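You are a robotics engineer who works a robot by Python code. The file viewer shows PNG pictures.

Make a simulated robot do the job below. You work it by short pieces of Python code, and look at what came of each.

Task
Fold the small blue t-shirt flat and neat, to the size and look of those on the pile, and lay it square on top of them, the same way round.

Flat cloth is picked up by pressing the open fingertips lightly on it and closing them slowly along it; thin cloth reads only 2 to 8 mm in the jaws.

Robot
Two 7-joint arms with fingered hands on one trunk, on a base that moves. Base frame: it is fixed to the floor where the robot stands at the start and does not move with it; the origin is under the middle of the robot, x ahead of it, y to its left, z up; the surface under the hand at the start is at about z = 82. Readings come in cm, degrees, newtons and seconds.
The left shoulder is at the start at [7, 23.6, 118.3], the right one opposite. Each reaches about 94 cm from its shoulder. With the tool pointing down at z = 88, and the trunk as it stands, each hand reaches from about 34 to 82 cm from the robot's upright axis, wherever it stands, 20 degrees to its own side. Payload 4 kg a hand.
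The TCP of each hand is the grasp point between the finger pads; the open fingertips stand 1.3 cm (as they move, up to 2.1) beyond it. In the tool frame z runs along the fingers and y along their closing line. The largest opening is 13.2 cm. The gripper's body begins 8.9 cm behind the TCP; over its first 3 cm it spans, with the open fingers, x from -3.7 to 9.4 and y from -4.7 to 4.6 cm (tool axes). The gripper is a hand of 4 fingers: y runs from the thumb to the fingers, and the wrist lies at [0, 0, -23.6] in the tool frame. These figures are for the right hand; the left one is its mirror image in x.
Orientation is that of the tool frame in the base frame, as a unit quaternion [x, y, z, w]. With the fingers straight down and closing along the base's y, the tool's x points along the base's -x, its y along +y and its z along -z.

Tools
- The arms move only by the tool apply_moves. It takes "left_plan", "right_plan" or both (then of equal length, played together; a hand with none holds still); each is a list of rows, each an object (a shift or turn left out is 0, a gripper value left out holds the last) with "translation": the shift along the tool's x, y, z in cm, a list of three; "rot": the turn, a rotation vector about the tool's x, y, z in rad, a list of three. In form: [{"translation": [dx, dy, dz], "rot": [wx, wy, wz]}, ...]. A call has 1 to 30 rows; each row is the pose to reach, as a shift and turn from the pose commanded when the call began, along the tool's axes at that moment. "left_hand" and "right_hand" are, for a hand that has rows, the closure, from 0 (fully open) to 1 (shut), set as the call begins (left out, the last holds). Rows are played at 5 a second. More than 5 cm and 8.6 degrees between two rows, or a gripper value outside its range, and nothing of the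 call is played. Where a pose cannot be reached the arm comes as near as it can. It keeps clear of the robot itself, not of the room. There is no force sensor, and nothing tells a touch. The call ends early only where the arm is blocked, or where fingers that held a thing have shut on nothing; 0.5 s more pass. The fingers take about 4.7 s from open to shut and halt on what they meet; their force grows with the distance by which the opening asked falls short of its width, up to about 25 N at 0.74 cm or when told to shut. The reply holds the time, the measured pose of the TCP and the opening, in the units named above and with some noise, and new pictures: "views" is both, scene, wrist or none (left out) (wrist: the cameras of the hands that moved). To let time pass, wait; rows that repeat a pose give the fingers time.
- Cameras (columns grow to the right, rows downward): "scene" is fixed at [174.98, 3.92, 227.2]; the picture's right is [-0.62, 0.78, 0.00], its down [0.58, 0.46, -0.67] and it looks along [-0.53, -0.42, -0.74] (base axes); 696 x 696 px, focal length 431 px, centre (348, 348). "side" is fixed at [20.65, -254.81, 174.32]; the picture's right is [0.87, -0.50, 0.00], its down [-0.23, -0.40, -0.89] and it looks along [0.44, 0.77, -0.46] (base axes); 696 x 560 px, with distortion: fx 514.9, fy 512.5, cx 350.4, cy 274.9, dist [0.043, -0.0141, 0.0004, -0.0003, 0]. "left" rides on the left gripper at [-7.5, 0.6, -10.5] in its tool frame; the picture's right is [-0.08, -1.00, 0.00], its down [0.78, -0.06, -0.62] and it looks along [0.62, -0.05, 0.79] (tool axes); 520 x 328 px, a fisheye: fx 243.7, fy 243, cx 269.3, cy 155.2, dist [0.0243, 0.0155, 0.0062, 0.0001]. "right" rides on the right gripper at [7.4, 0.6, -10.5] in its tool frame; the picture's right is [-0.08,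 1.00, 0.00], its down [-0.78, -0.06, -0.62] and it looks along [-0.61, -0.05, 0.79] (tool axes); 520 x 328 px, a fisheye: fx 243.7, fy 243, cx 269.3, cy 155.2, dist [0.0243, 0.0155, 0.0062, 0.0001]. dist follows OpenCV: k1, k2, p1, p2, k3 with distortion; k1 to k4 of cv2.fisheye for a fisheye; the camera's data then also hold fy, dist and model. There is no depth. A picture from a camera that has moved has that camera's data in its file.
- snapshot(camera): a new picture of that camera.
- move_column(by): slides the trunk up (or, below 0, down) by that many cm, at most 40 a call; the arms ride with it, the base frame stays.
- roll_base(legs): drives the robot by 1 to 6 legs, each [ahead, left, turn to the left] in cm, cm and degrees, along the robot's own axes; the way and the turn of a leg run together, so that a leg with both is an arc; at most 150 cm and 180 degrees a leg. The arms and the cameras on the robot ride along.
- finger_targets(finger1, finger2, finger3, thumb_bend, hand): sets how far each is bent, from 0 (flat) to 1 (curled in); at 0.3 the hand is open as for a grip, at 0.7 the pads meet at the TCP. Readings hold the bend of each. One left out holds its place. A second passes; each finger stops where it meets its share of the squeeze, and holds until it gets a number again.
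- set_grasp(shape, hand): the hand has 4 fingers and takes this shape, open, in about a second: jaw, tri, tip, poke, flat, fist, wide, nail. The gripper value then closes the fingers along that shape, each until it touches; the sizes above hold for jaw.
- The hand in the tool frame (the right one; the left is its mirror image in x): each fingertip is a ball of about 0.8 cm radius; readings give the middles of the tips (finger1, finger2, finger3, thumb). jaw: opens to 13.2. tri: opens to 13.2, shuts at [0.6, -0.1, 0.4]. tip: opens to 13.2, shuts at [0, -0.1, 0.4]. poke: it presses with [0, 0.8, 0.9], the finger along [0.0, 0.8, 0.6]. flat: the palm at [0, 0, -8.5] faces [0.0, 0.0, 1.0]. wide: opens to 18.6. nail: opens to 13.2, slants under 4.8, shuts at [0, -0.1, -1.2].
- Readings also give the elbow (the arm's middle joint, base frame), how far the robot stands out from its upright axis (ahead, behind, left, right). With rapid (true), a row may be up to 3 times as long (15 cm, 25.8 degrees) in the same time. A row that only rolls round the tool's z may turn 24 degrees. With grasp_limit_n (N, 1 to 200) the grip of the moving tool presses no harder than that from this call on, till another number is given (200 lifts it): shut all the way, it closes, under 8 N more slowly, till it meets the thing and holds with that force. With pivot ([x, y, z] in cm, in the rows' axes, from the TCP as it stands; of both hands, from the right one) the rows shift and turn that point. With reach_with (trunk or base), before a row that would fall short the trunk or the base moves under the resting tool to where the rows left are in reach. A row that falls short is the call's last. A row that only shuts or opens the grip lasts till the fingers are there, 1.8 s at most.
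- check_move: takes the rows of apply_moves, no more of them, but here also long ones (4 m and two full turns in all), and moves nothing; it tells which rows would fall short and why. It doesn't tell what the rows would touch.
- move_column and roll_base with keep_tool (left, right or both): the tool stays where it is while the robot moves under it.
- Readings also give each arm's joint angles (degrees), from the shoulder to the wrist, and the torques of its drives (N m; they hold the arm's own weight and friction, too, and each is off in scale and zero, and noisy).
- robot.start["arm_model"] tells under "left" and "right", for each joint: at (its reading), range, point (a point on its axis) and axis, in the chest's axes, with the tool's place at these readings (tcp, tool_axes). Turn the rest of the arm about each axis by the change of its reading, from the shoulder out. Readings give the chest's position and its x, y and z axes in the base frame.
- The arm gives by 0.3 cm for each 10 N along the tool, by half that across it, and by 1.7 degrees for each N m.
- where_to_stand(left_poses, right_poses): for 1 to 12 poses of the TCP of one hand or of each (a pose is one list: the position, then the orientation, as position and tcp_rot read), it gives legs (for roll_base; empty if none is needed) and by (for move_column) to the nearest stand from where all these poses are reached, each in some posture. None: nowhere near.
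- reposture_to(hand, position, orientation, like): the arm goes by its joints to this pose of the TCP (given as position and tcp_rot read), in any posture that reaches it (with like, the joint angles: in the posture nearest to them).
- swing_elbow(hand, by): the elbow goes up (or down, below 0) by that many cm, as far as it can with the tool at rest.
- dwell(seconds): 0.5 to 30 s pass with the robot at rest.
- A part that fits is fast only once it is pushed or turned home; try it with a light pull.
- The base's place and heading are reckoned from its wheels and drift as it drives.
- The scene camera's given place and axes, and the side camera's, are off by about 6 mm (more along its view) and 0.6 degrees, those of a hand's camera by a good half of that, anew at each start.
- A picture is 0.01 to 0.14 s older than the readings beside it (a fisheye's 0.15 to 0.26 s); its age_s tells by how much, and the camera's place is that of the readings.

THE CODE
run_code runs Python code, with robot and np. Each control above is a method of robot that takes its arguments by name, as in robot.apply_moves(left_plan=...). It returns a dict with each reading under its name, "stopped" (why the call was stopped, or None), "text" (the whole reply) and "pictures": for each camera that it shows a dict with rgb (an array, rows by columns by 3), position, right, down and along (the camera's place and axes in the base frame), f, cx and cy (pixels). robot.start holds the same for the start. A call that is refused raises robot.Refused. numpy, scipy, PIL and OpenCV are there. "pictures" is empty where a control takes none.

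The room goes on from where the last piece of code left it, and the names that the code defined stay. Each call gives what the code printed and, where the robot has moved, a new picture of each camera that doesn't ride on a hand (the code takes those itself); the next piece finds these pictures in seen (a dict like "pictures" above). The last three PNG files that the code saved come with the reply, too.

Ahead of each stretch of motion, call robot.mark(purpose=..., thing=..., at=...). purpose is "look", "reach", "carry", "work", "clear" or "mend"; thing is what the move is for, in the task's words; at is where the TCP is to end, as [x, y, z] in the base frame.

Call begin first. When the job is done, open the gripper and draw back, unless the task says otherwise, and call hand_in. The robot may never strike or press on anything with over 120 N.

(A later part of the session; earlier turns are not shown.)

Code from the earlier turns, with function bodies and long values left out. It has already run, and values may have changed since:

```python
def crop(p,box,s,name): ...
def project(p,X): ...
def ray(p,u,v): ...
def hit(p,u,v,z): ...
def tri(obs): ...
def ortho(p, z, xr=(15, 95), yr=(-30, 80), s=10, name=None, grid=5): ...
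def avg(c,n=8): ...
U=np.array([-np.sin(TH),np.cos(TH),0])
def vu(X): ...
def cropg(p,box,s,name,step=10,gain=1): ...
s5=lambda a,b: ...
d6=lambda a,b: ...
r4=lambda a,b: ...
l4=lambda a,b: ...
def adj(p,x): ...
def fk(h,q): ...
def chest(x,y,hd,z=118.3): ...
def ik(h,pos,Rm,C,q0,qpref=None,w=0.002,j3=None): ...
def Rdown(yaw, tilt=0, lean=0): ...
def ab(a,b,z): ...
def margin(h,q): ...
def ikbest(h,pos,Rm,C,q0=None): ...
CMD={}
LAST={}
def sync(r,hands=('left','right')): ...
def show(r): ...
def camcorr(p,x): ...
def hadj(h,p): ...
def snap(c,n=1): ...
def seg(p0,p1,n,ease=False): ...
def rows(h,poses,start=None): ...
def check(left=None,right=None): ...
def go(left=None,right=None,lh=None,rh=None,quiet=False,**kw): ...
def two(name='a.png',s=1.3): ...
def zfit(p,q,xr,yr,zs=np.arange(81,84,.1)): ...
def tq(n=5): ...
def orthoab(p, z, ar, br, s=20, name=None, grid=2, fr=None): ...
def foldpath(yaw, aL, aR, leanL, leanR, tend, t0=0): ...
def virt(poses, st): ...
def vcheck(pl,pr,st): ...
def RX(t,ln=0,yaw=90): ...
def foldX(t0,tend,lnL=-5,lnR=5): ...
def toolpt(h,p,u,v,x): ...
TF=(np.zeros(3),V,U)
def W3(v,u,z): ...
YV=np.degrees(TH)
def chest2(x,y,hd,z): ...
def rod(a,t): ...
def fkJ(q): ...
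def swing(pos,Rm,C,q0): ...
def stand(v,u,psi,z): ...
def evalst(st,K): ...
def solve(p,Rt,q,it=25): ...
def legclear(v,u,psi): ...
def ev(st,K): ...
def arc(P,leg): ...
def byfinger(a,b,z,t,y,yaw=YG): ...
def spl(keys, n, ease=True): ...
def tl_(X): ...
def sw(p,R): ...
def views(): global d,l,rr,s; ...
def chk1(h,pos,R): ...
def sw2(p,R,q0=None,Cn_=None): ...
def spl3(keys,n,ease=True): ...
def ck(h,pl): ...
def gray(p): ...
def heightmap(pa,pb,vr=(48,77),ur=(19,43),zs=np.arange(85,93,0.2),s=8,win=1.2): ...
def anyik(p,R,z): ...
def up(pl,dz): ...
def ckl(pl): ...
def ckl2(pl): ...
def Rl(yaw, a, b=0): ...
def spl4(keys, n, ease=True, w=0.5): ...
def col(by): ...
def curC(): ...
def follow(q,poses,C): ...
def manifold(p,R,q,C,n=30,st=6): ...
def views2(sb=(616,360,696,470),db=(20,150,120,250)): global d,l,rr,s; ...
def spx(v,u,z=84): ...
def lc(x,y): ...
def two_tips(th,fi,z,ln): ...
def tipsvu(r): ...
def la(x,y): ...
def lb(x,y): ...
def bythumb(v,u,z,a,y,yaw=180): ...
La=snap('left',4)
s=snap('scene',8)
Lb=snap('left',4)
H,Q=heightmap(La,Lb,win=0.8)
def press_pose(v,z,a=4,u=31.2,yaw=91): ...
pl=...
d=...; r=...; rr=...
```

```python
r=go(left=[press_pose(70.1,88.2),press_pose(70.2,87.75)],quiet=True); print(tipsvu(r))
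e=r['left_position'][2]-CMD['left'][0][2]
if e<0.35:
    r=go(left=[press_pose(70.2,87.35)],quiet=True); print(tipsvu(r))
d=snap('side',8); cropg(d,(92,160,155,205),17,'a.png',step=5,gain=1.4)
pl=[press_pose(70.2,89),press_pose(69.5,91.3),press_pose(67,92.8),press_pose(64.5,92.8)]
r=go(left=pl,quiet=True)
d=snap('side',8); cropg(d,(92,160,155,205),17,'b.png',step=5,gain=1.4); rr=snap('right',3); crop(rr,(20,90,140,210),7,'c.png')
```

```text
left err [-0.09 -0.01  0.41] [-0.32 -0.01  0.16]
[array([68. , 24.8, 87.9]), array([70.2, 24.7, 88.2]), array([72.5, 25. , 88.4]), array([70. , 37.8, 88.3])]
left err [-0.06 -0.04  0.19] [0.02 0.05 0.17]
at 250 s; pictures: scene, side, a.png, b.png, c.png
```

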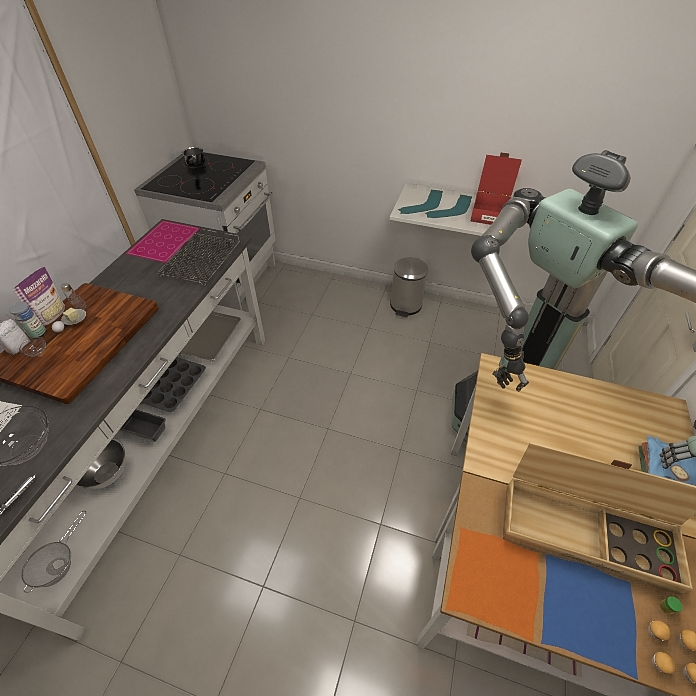

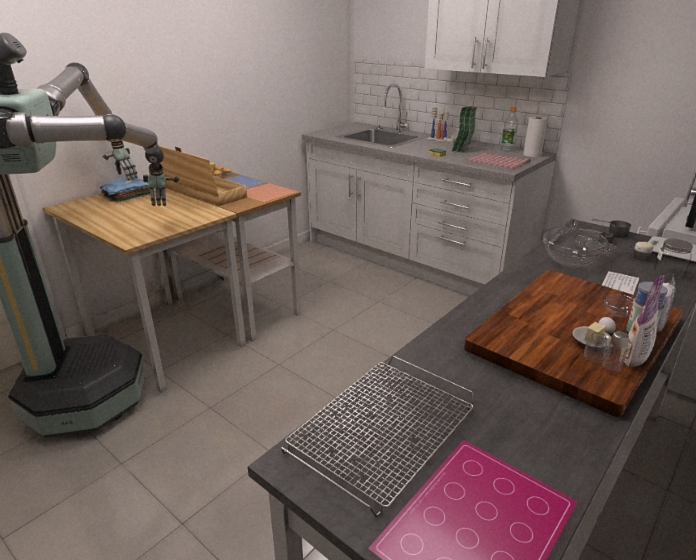

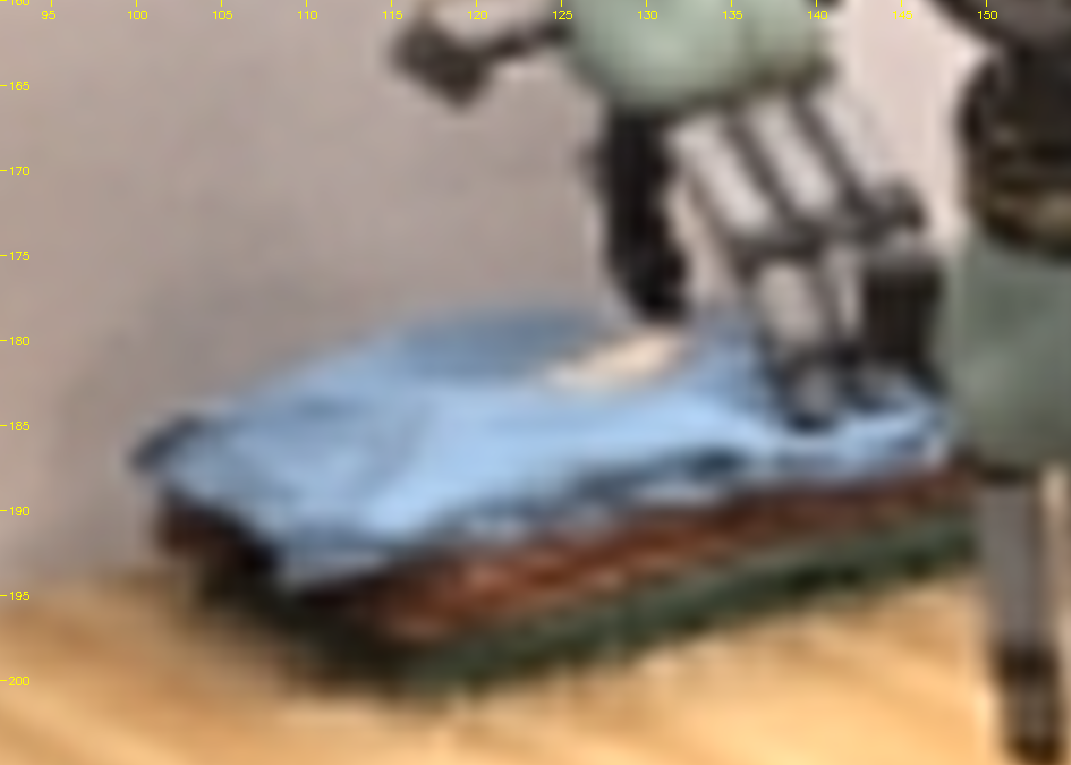

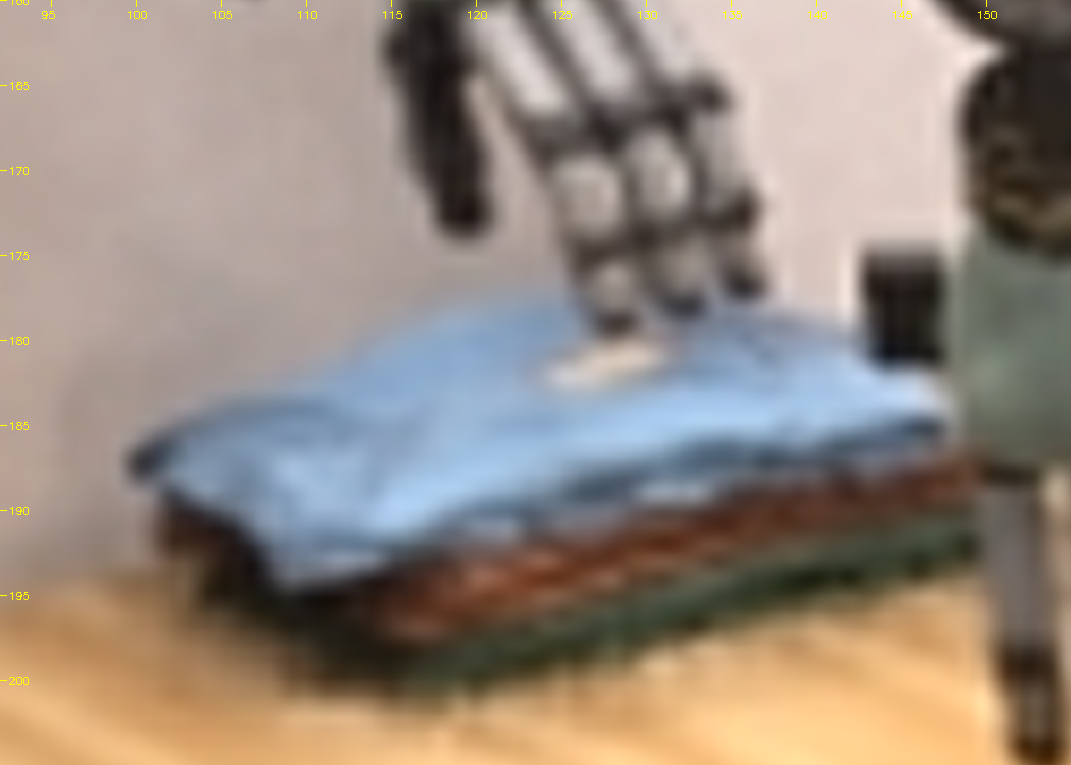

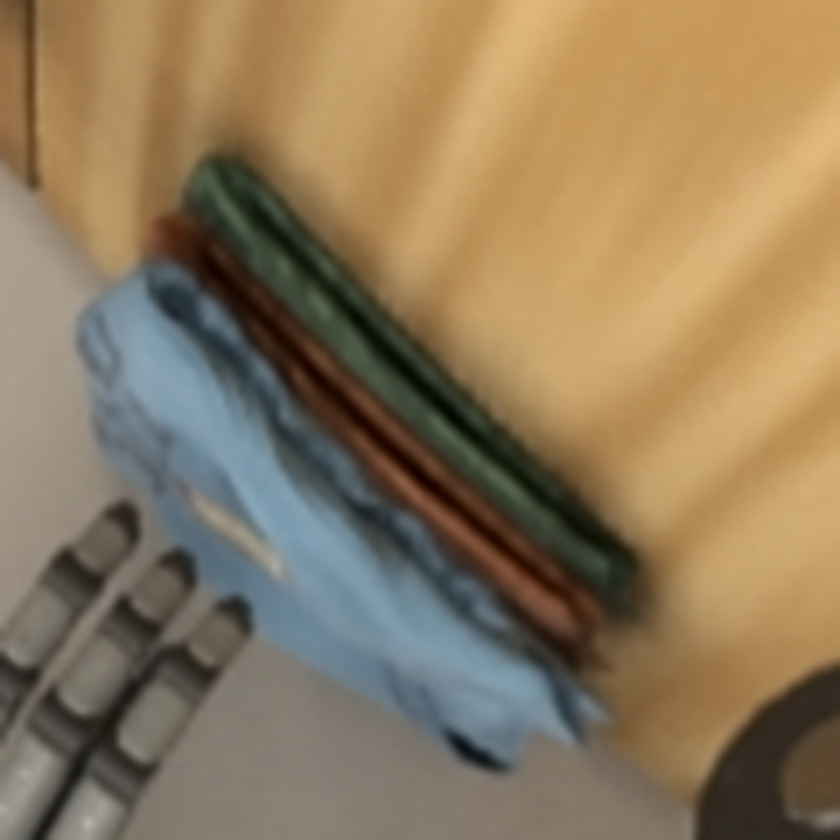

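```python
robot.mark(purpose='work',thing='small blue t-shirt',at=list(press_pose(63.7,88)[0]))
pl=[press_pose(64,91.2,2),press_pose(63.7,89.5,1),press_pose(63.7,88.5,1),press_pose(63.7,87.9,1)]
r=go(left=pl,quiet=True); print(tipsvu(r))
pl=[press_pose(63.7,89.3,1),press_pose(63,91.5,1),press_pose(60.5,92.3,1),press_pose(58.8,91.8,1)]
r=go(left=pl,quiet=True)
d=snap('side',8); cropg(d,(92,160,155,205),17,'b.png',step=5,gain=1.4); rr=snap('right',3); crop(rr,(20,90,140,210),7,'c.png')
l=snap('left',2); crop(l,(0,0,520,328),2.5,'a.png')
```

```text
left err [-0.03 -0.09  0.32] [-0.11 -0.3   0.28]
[array([61.5, 24.6, 88.1]), array([63.8, 24.7, 88.2]), array([66.1, 24.8, 88.2]), array([63.5, 37.6, 88.2])]
left err [-0.15 -0.09  0.18] [ 0.11 -0.26  0.17]
at 252 s; pictures: scene, side, b.png, c.png, a.png
```

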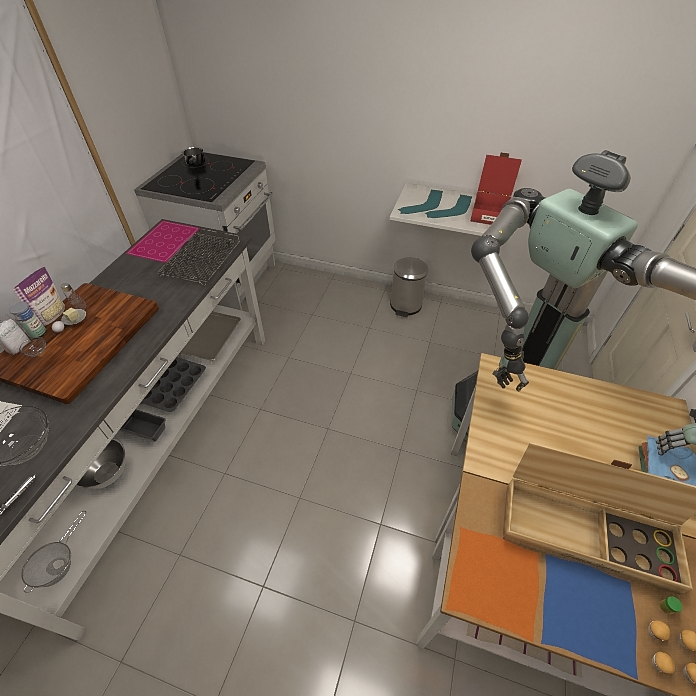

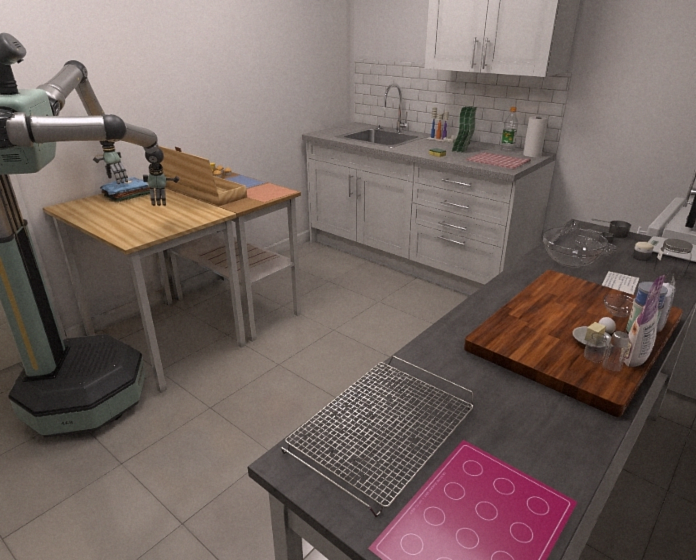

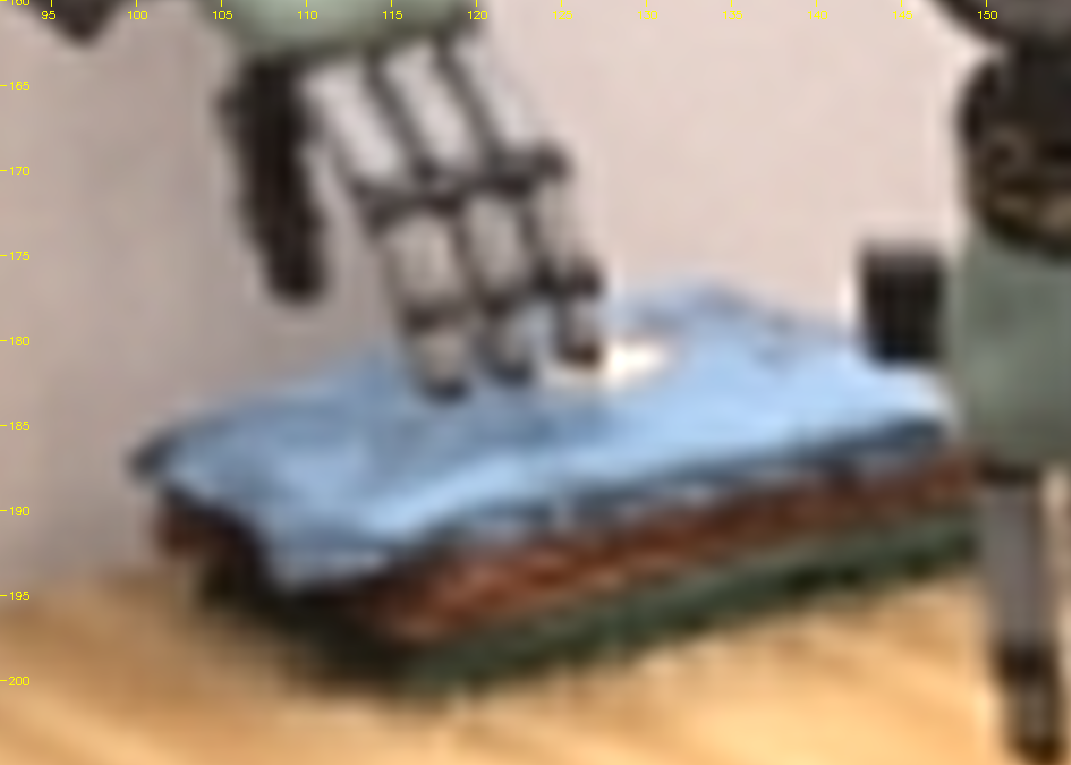

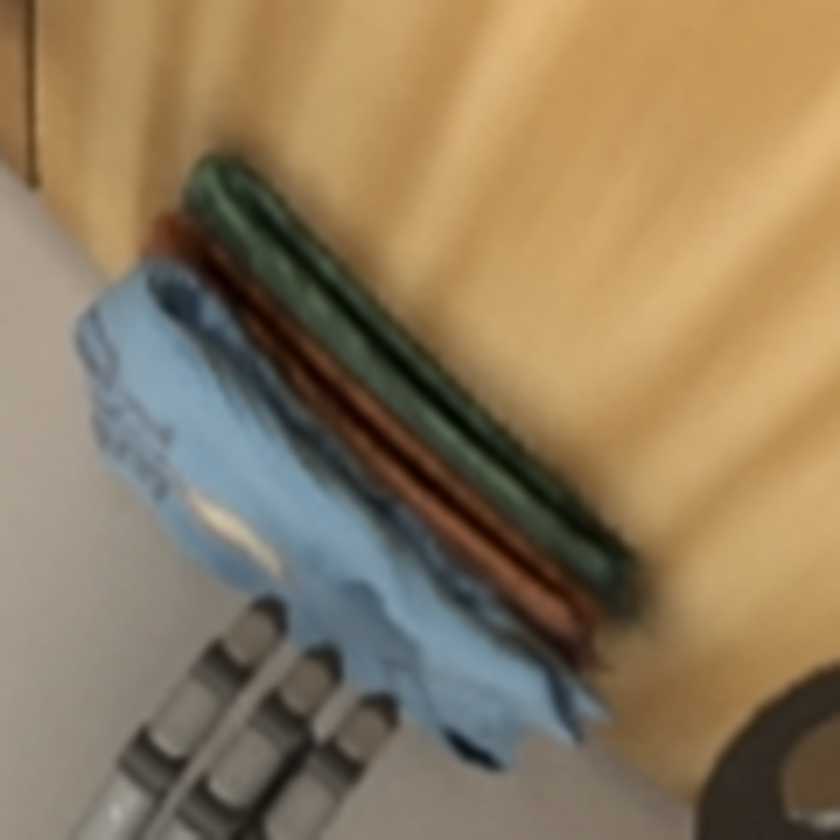

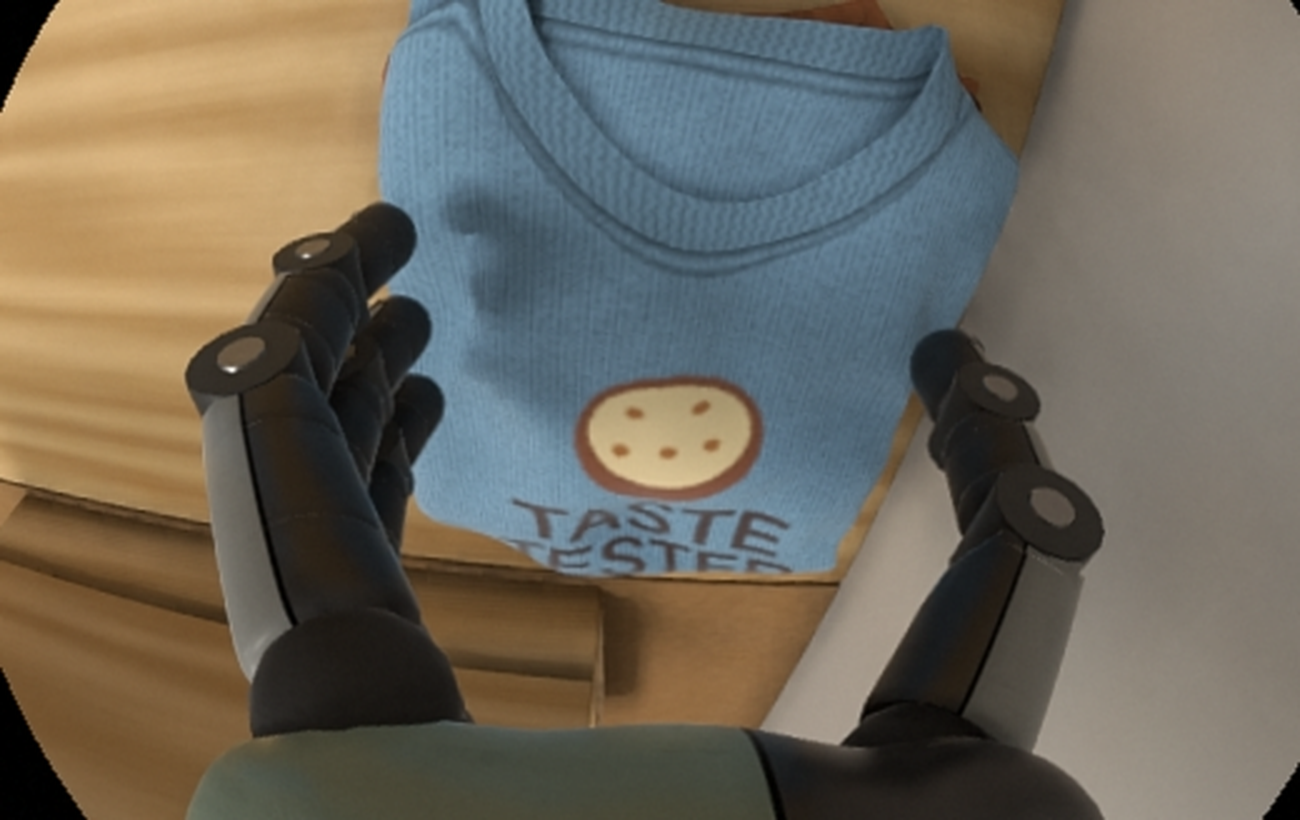

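```python
Lp1=l
robot.mark(purpose='work',thing='small blue t-shirt',at=list(press_pose(58,88)[0]))
pl=[press_pose(58.1,90,1,31.4),press_pose(58,88.7,1,31.4),press_pose(58,88.0,1,31.4)]
r=go(left=pl,quiet=True); print(tipsvu(r))
pl=[press_pose(58,89.3,1,31.4),press_pose(58.3,91.5,1,31.4),press_pose(59,93,1,31.4)]
r=go(left=pl,quiet=True); Lp2=snap('left',3)
pl=[press_pose(59+3.5*i/8,93+0.6*np.sin(np.pi*i/8),1,31.4) for i in range(1,9)]
r=go(left=pl,lh=0.66,quiet=True); print(r['left_opening'])
d=snap('side',8); cropg(d,(92,160,155,205),17,'b.png',step=5,gain=1.4); rr=snap('right',3); crop(rr,(20,90,140,210),7,'c.png')
orthoab(Lp2,88.5,(48,78),(18,44),30,'a.png',fr=TF)
l=snap('left',3)
H,Q=heightmap(Lp2,l,win=0.8,zs=np.arange(85,92,0.15))
print('   u',*[f'{u:5d}' for u in range(41,22,-2)])
for v in list(range(74,50,-2)): print(f'{v:4d}',*[ (f'{H[int((77-v)*8),int((43-u)*8)]:5.1f}' if Q[int((77-v)*8),int((43-u)*8)]>0.6 else '    .') for u in range(41,22,-2)])
```

```text
left err [-0.08 -0.1   0.23] [-0.02 -0.17  0.28]
[array([55.8, 24.9, 88.1]), array([58.1, 24.9, 88.2]), array([60.3, 25. , 88.2]), array([57.7, 37.9, 88.3])]
left err [-0.09 -0.1   0.17] [ 0.09 -0.15  0.17]
left err [-0.1  -0.15  0.15] [ 0.09 -0.15  0.17]
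4.6
   u    41    39    37    35    33    31    29    27    25    23
  74     .  91.0  91.9  91.9  87.3  91.9  91.9  91.9     .     .
  72     .  91.6  88.5  88.3  88.0  88.2  88.9     .     .     .
  70     .     .  88.6  88.5  88.3  88.0  89.4     .     .     .
  68     .     .     .  88.6  88.8  88.6     .     .     .     .
  66  85.0     .     .  86.1  89.2  88.9  88.6     .     .     .
  64  85.5  86.2     .  87.3  88.3  88.9     .     .     .     .
  62  86.5  87.7  88.6  88.2  88.5  89.1     .     .     .     .
  60  86.7  88.0  90.0  87.4  88.5     .     .     .     .     .
  58     .     .  88.3  88.5  88.3  88.6     .     .     .     .
  56  86.8  87.9     .     .     .     .     .     .     .     .
  54     .     .     .     .     .     .     .     .     .     .
  52     .     .     .     .     .     .     .     .     .     .
at 256 s; pictures: scene, side, b.png, c.png, a.png
```

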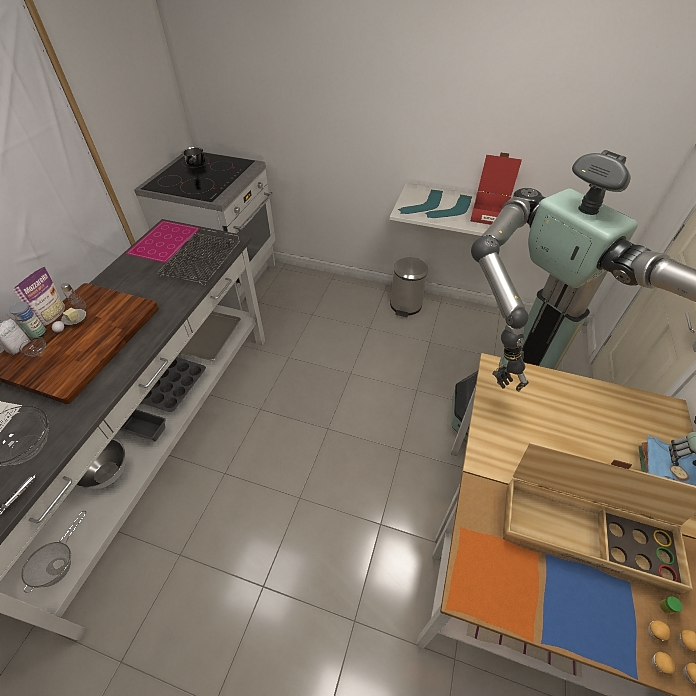

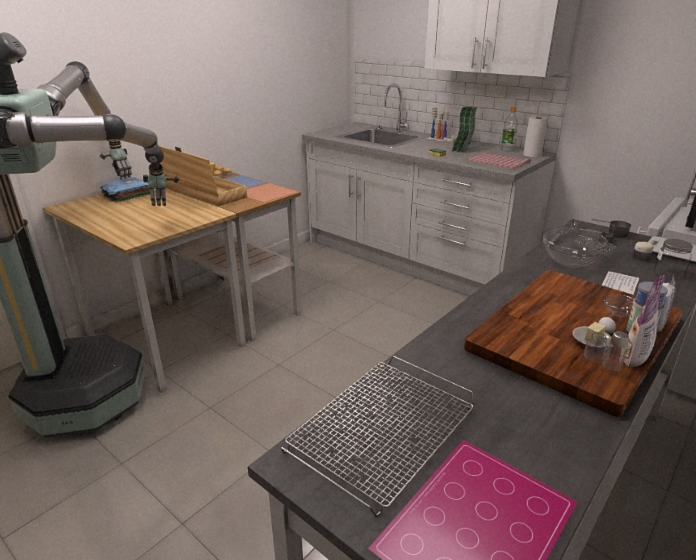

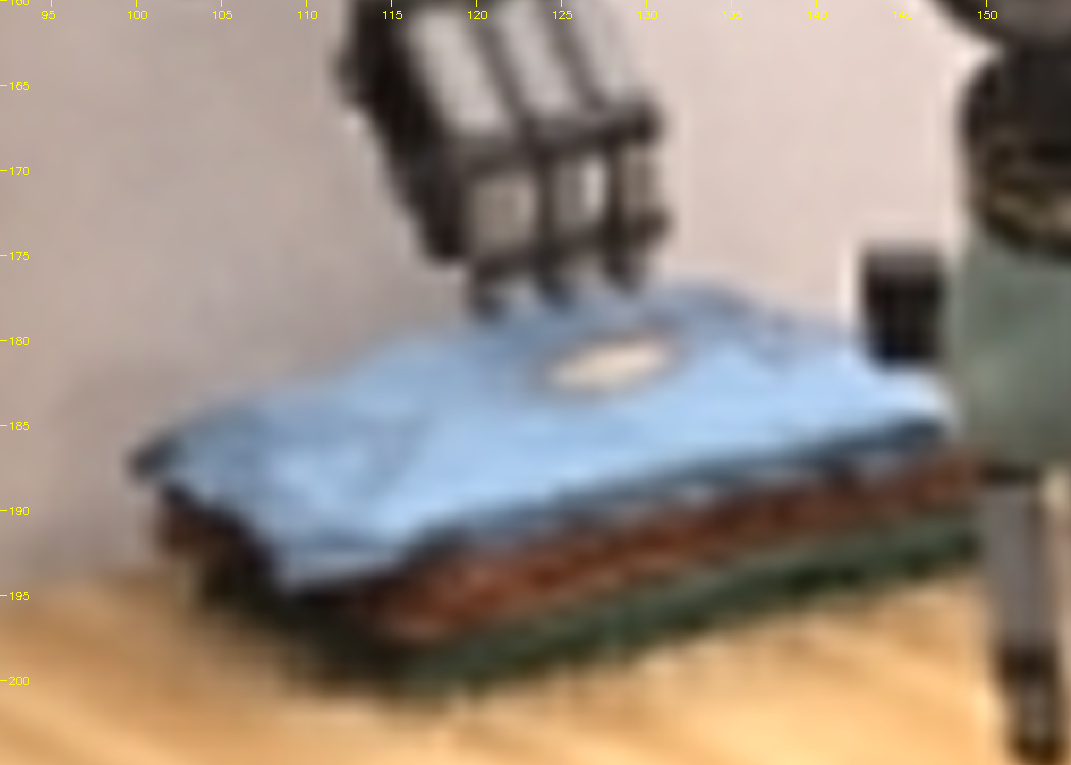

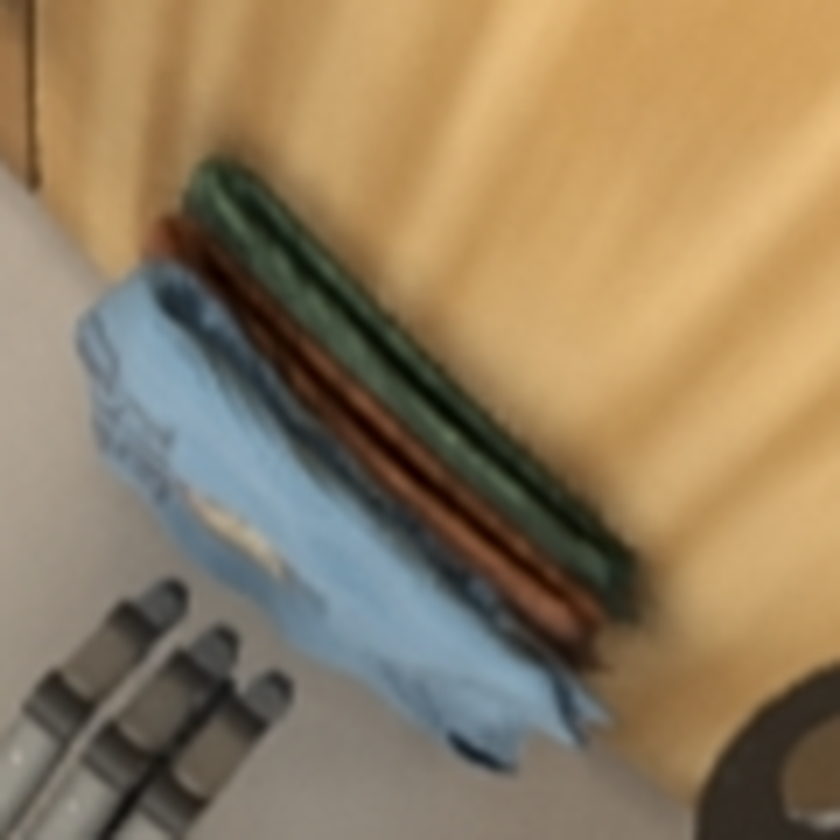

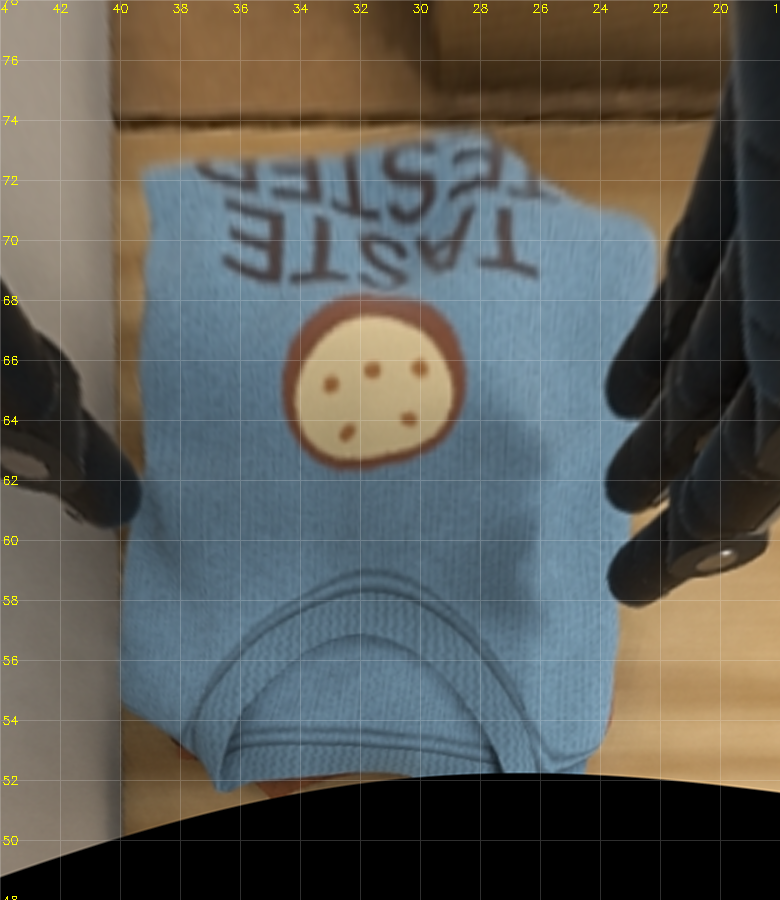

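```python
d=snap('side',6); s=snap('scene',6); rr=snap('right',4); ll=snap('left',4)
cropg(d,(92,160,155,205),17,'a.png',gain=1.4)
crop(rr,(20,90,140,210),7,'b.png')
crop(ll,(0,0,520,328),2,'c.png')
print(vu(np.array(LAST['left_position'])), tipsvu(LAST))
```

```text
[62.35 31.29 93.6 ] [array([60.1, 28.3, 93. ]), array([62.5, 28.3, 93.1]), array([64.7, 28.4, 93.1]), array([62.3, 34.7, 93.3])]
at 256 s; pictures: a.png, b.png, c.png
```

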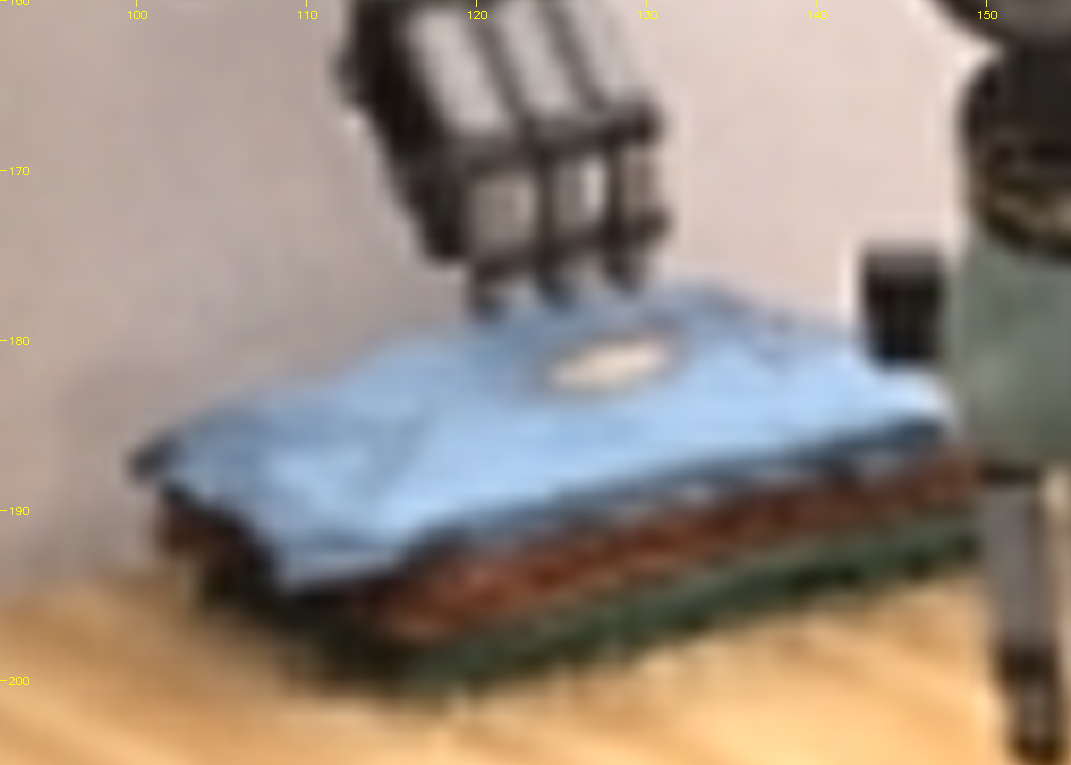

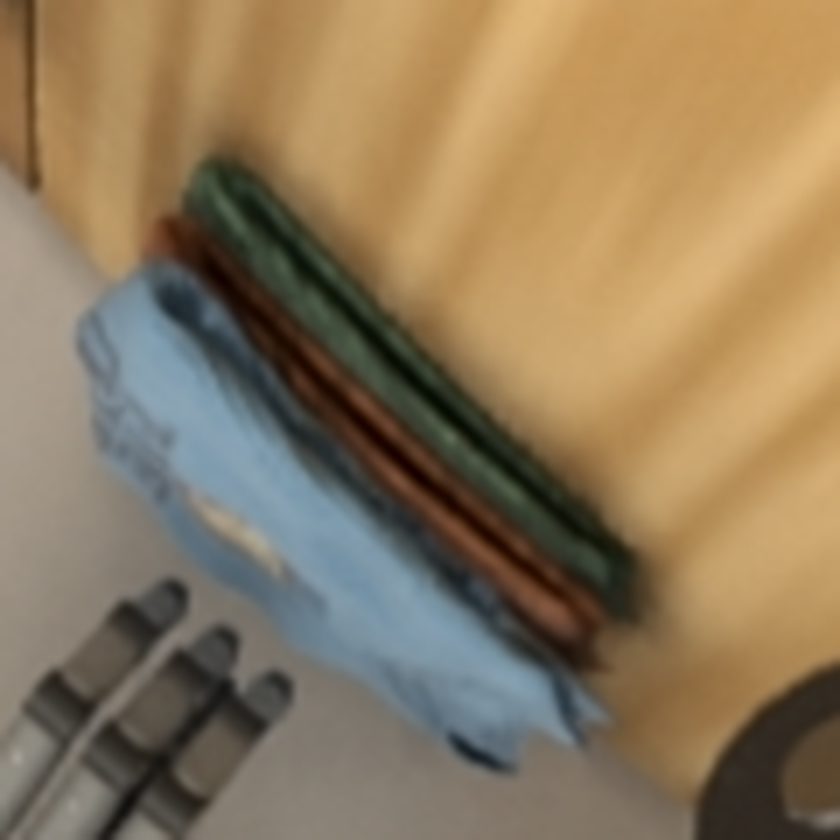

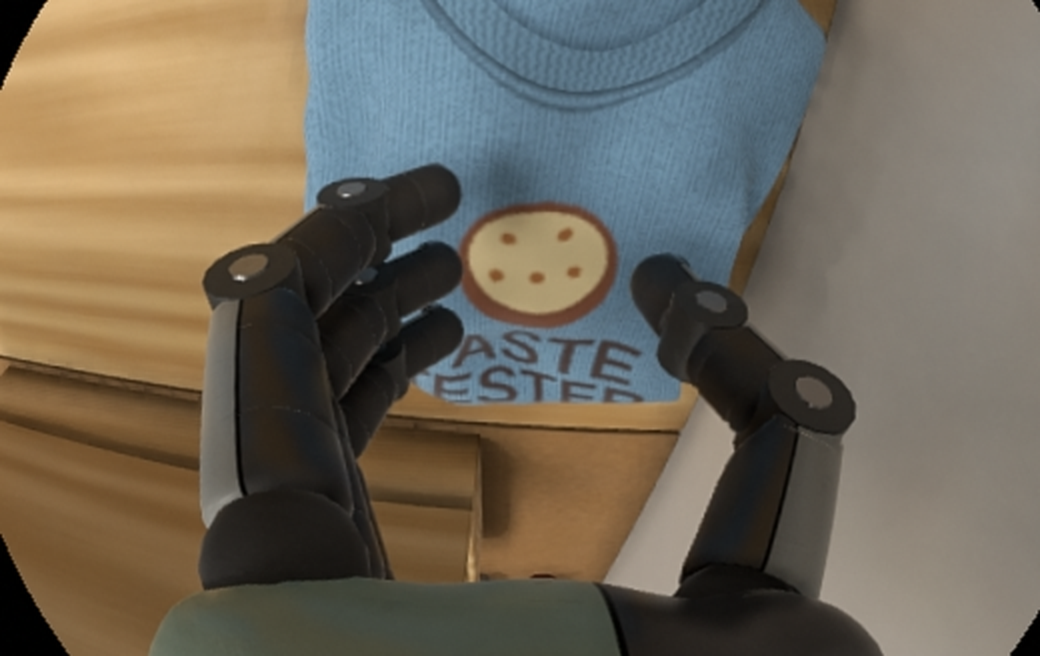

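```python
pl=[press_pose(62.5,z,1,31.4) for z in (91.5,90.2,89.2,88.5,88.0,88.0)]
print(ck('left',pl))
robot.mark(purpose='work',thing='small blue t-shirt',at=list(map(float,pl[-1][0])))
r=go(left=pl,quiet=True)
print(tipsvu(r))
d=snap('side',6); rr=snap('right',4); ll=snap('left',4)
cropg(d,(92,160,155,205),17,'a.png',gain=1.4)
crop(rr,(20,90,140,210),7,'b.png')
crop(ll,(0,0,520,328),2,'c.png')
```

```text
OK
left err [-0.03 -0.07  0.39] [-0.11 -0.3   0.28]
[array([60.2, 28.3, 88.3]), array([62.6, 28.4, 88.4]), array([64.8, 28.4, 88.4]), array([62.3, 34.6, 88.5])]
at 259 s; pictures: scene, side, a.png, b.png, c.png
```

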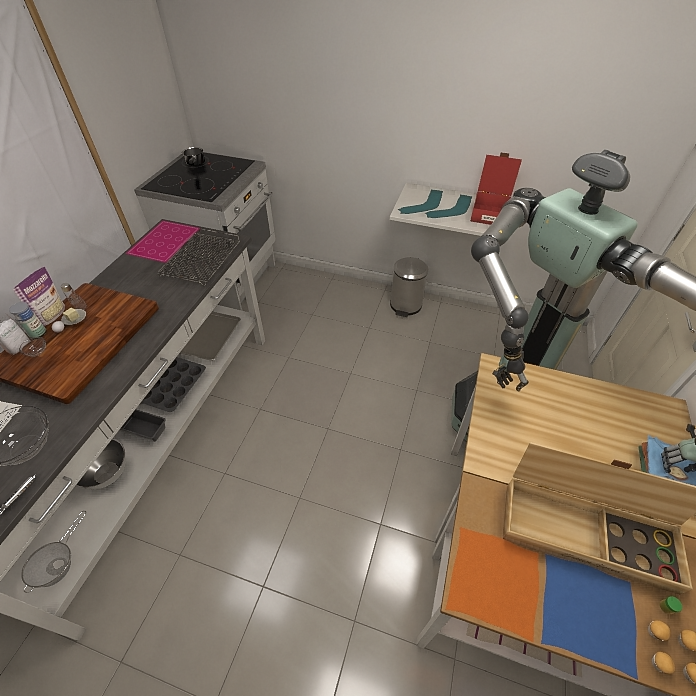

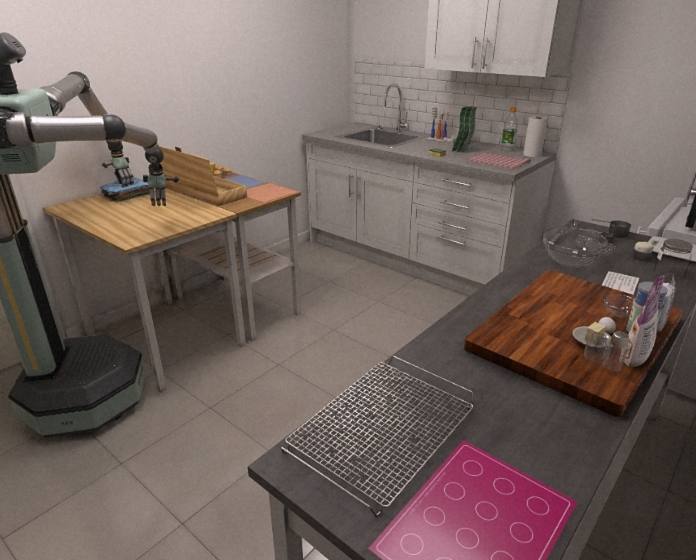

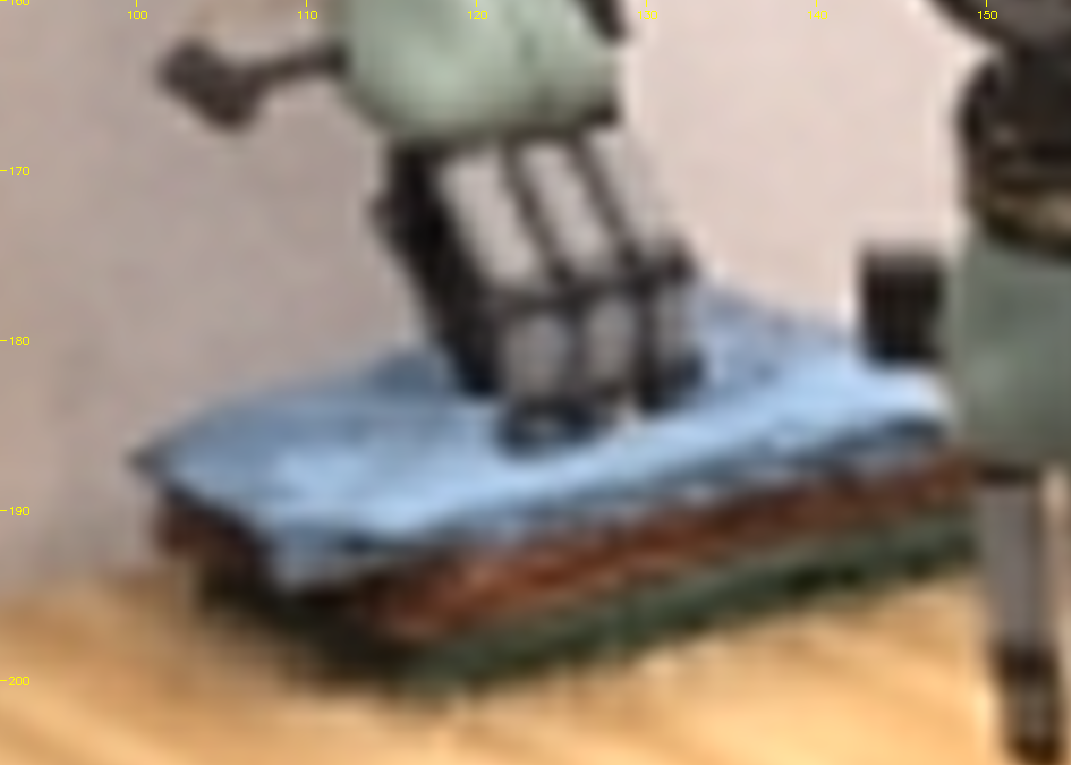

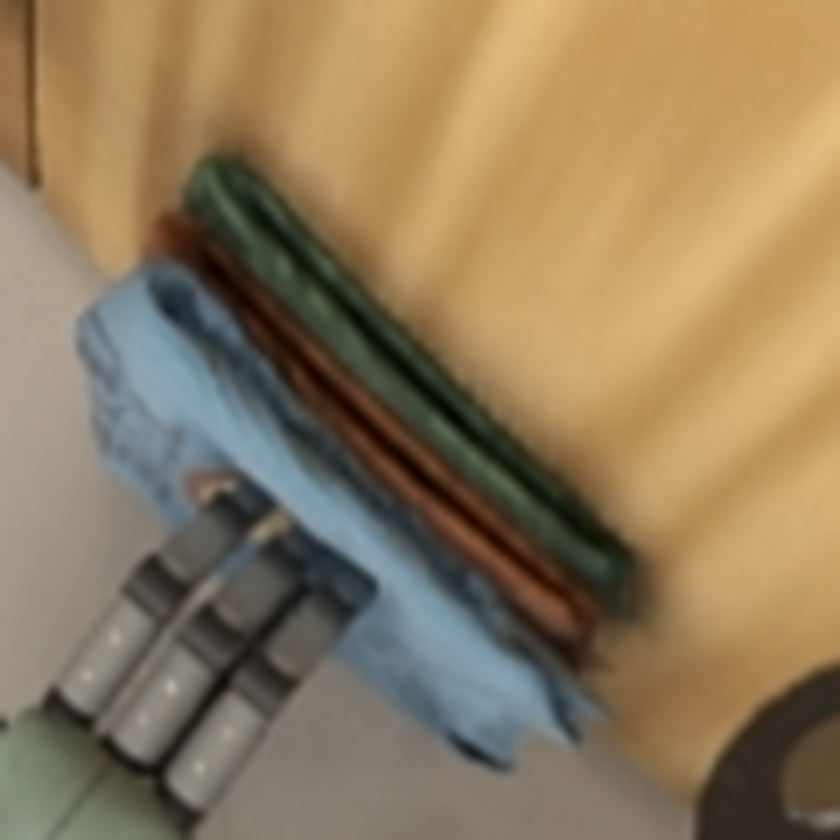

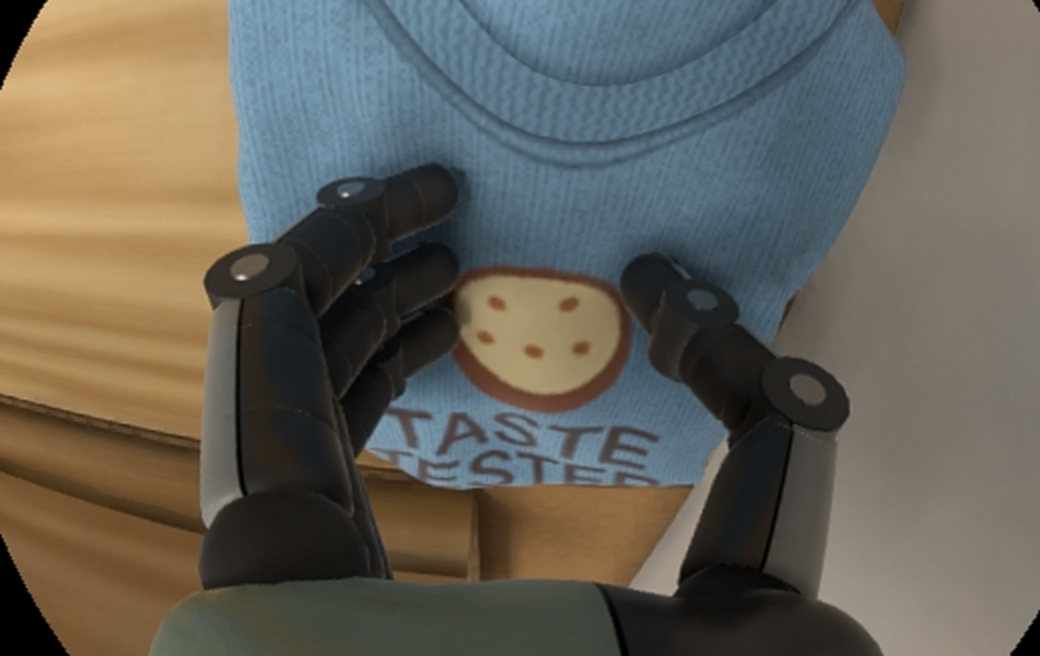

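```python
pl=[press_pose(62.5,89.5,1,31.4),press_pose(62.7,91.3,1.3,31.4),press_pose(64.5,92.6,2.2,31.4),press_pose(67.3,92.8,3.3,31.4),press_pose(69.3,91.9,4,31.4),press_pose(69.6,90.4,4,31.4),press_pose(69.6,89.3,4,31.4),press_pose(69.6,88.5,4,31.4),press_pose(69.6,88.0,4,31.4),press_pose(69.6,88.0,4,31.4)]
c=ck('left',pl); print(c)
if c=='OK':
    robot.mark(purpose='work',thing='small blue t-shirt',at=list(map(float,pl[-1][0])))
    r=go(left=pl,quiet=True)
    print(tipsvu(r))
    d=snap('side',6); rr=snap('right',4); ll=snap('left',4)
    cropg(d,(92,160,155,205),17,'a.png',gain=1.4)
    crop(rr,(20,90,140,210),7,'b.png')
    crop(ll,(0,0,520,328),2,'c.png')
```

```text
OK
left err [ 0.01 -0.08  0.33] [-0.17 -0.1  -0.07]
[array([67.3, 28.2, 88.1]), array([69.7, 28.3, 88.3]), array([71.9, 28.2, 88.5]), array([69.5, 34.6, 88.5])]
at 261 s; pictures: scene, side, a.png, b.png, c.png
```

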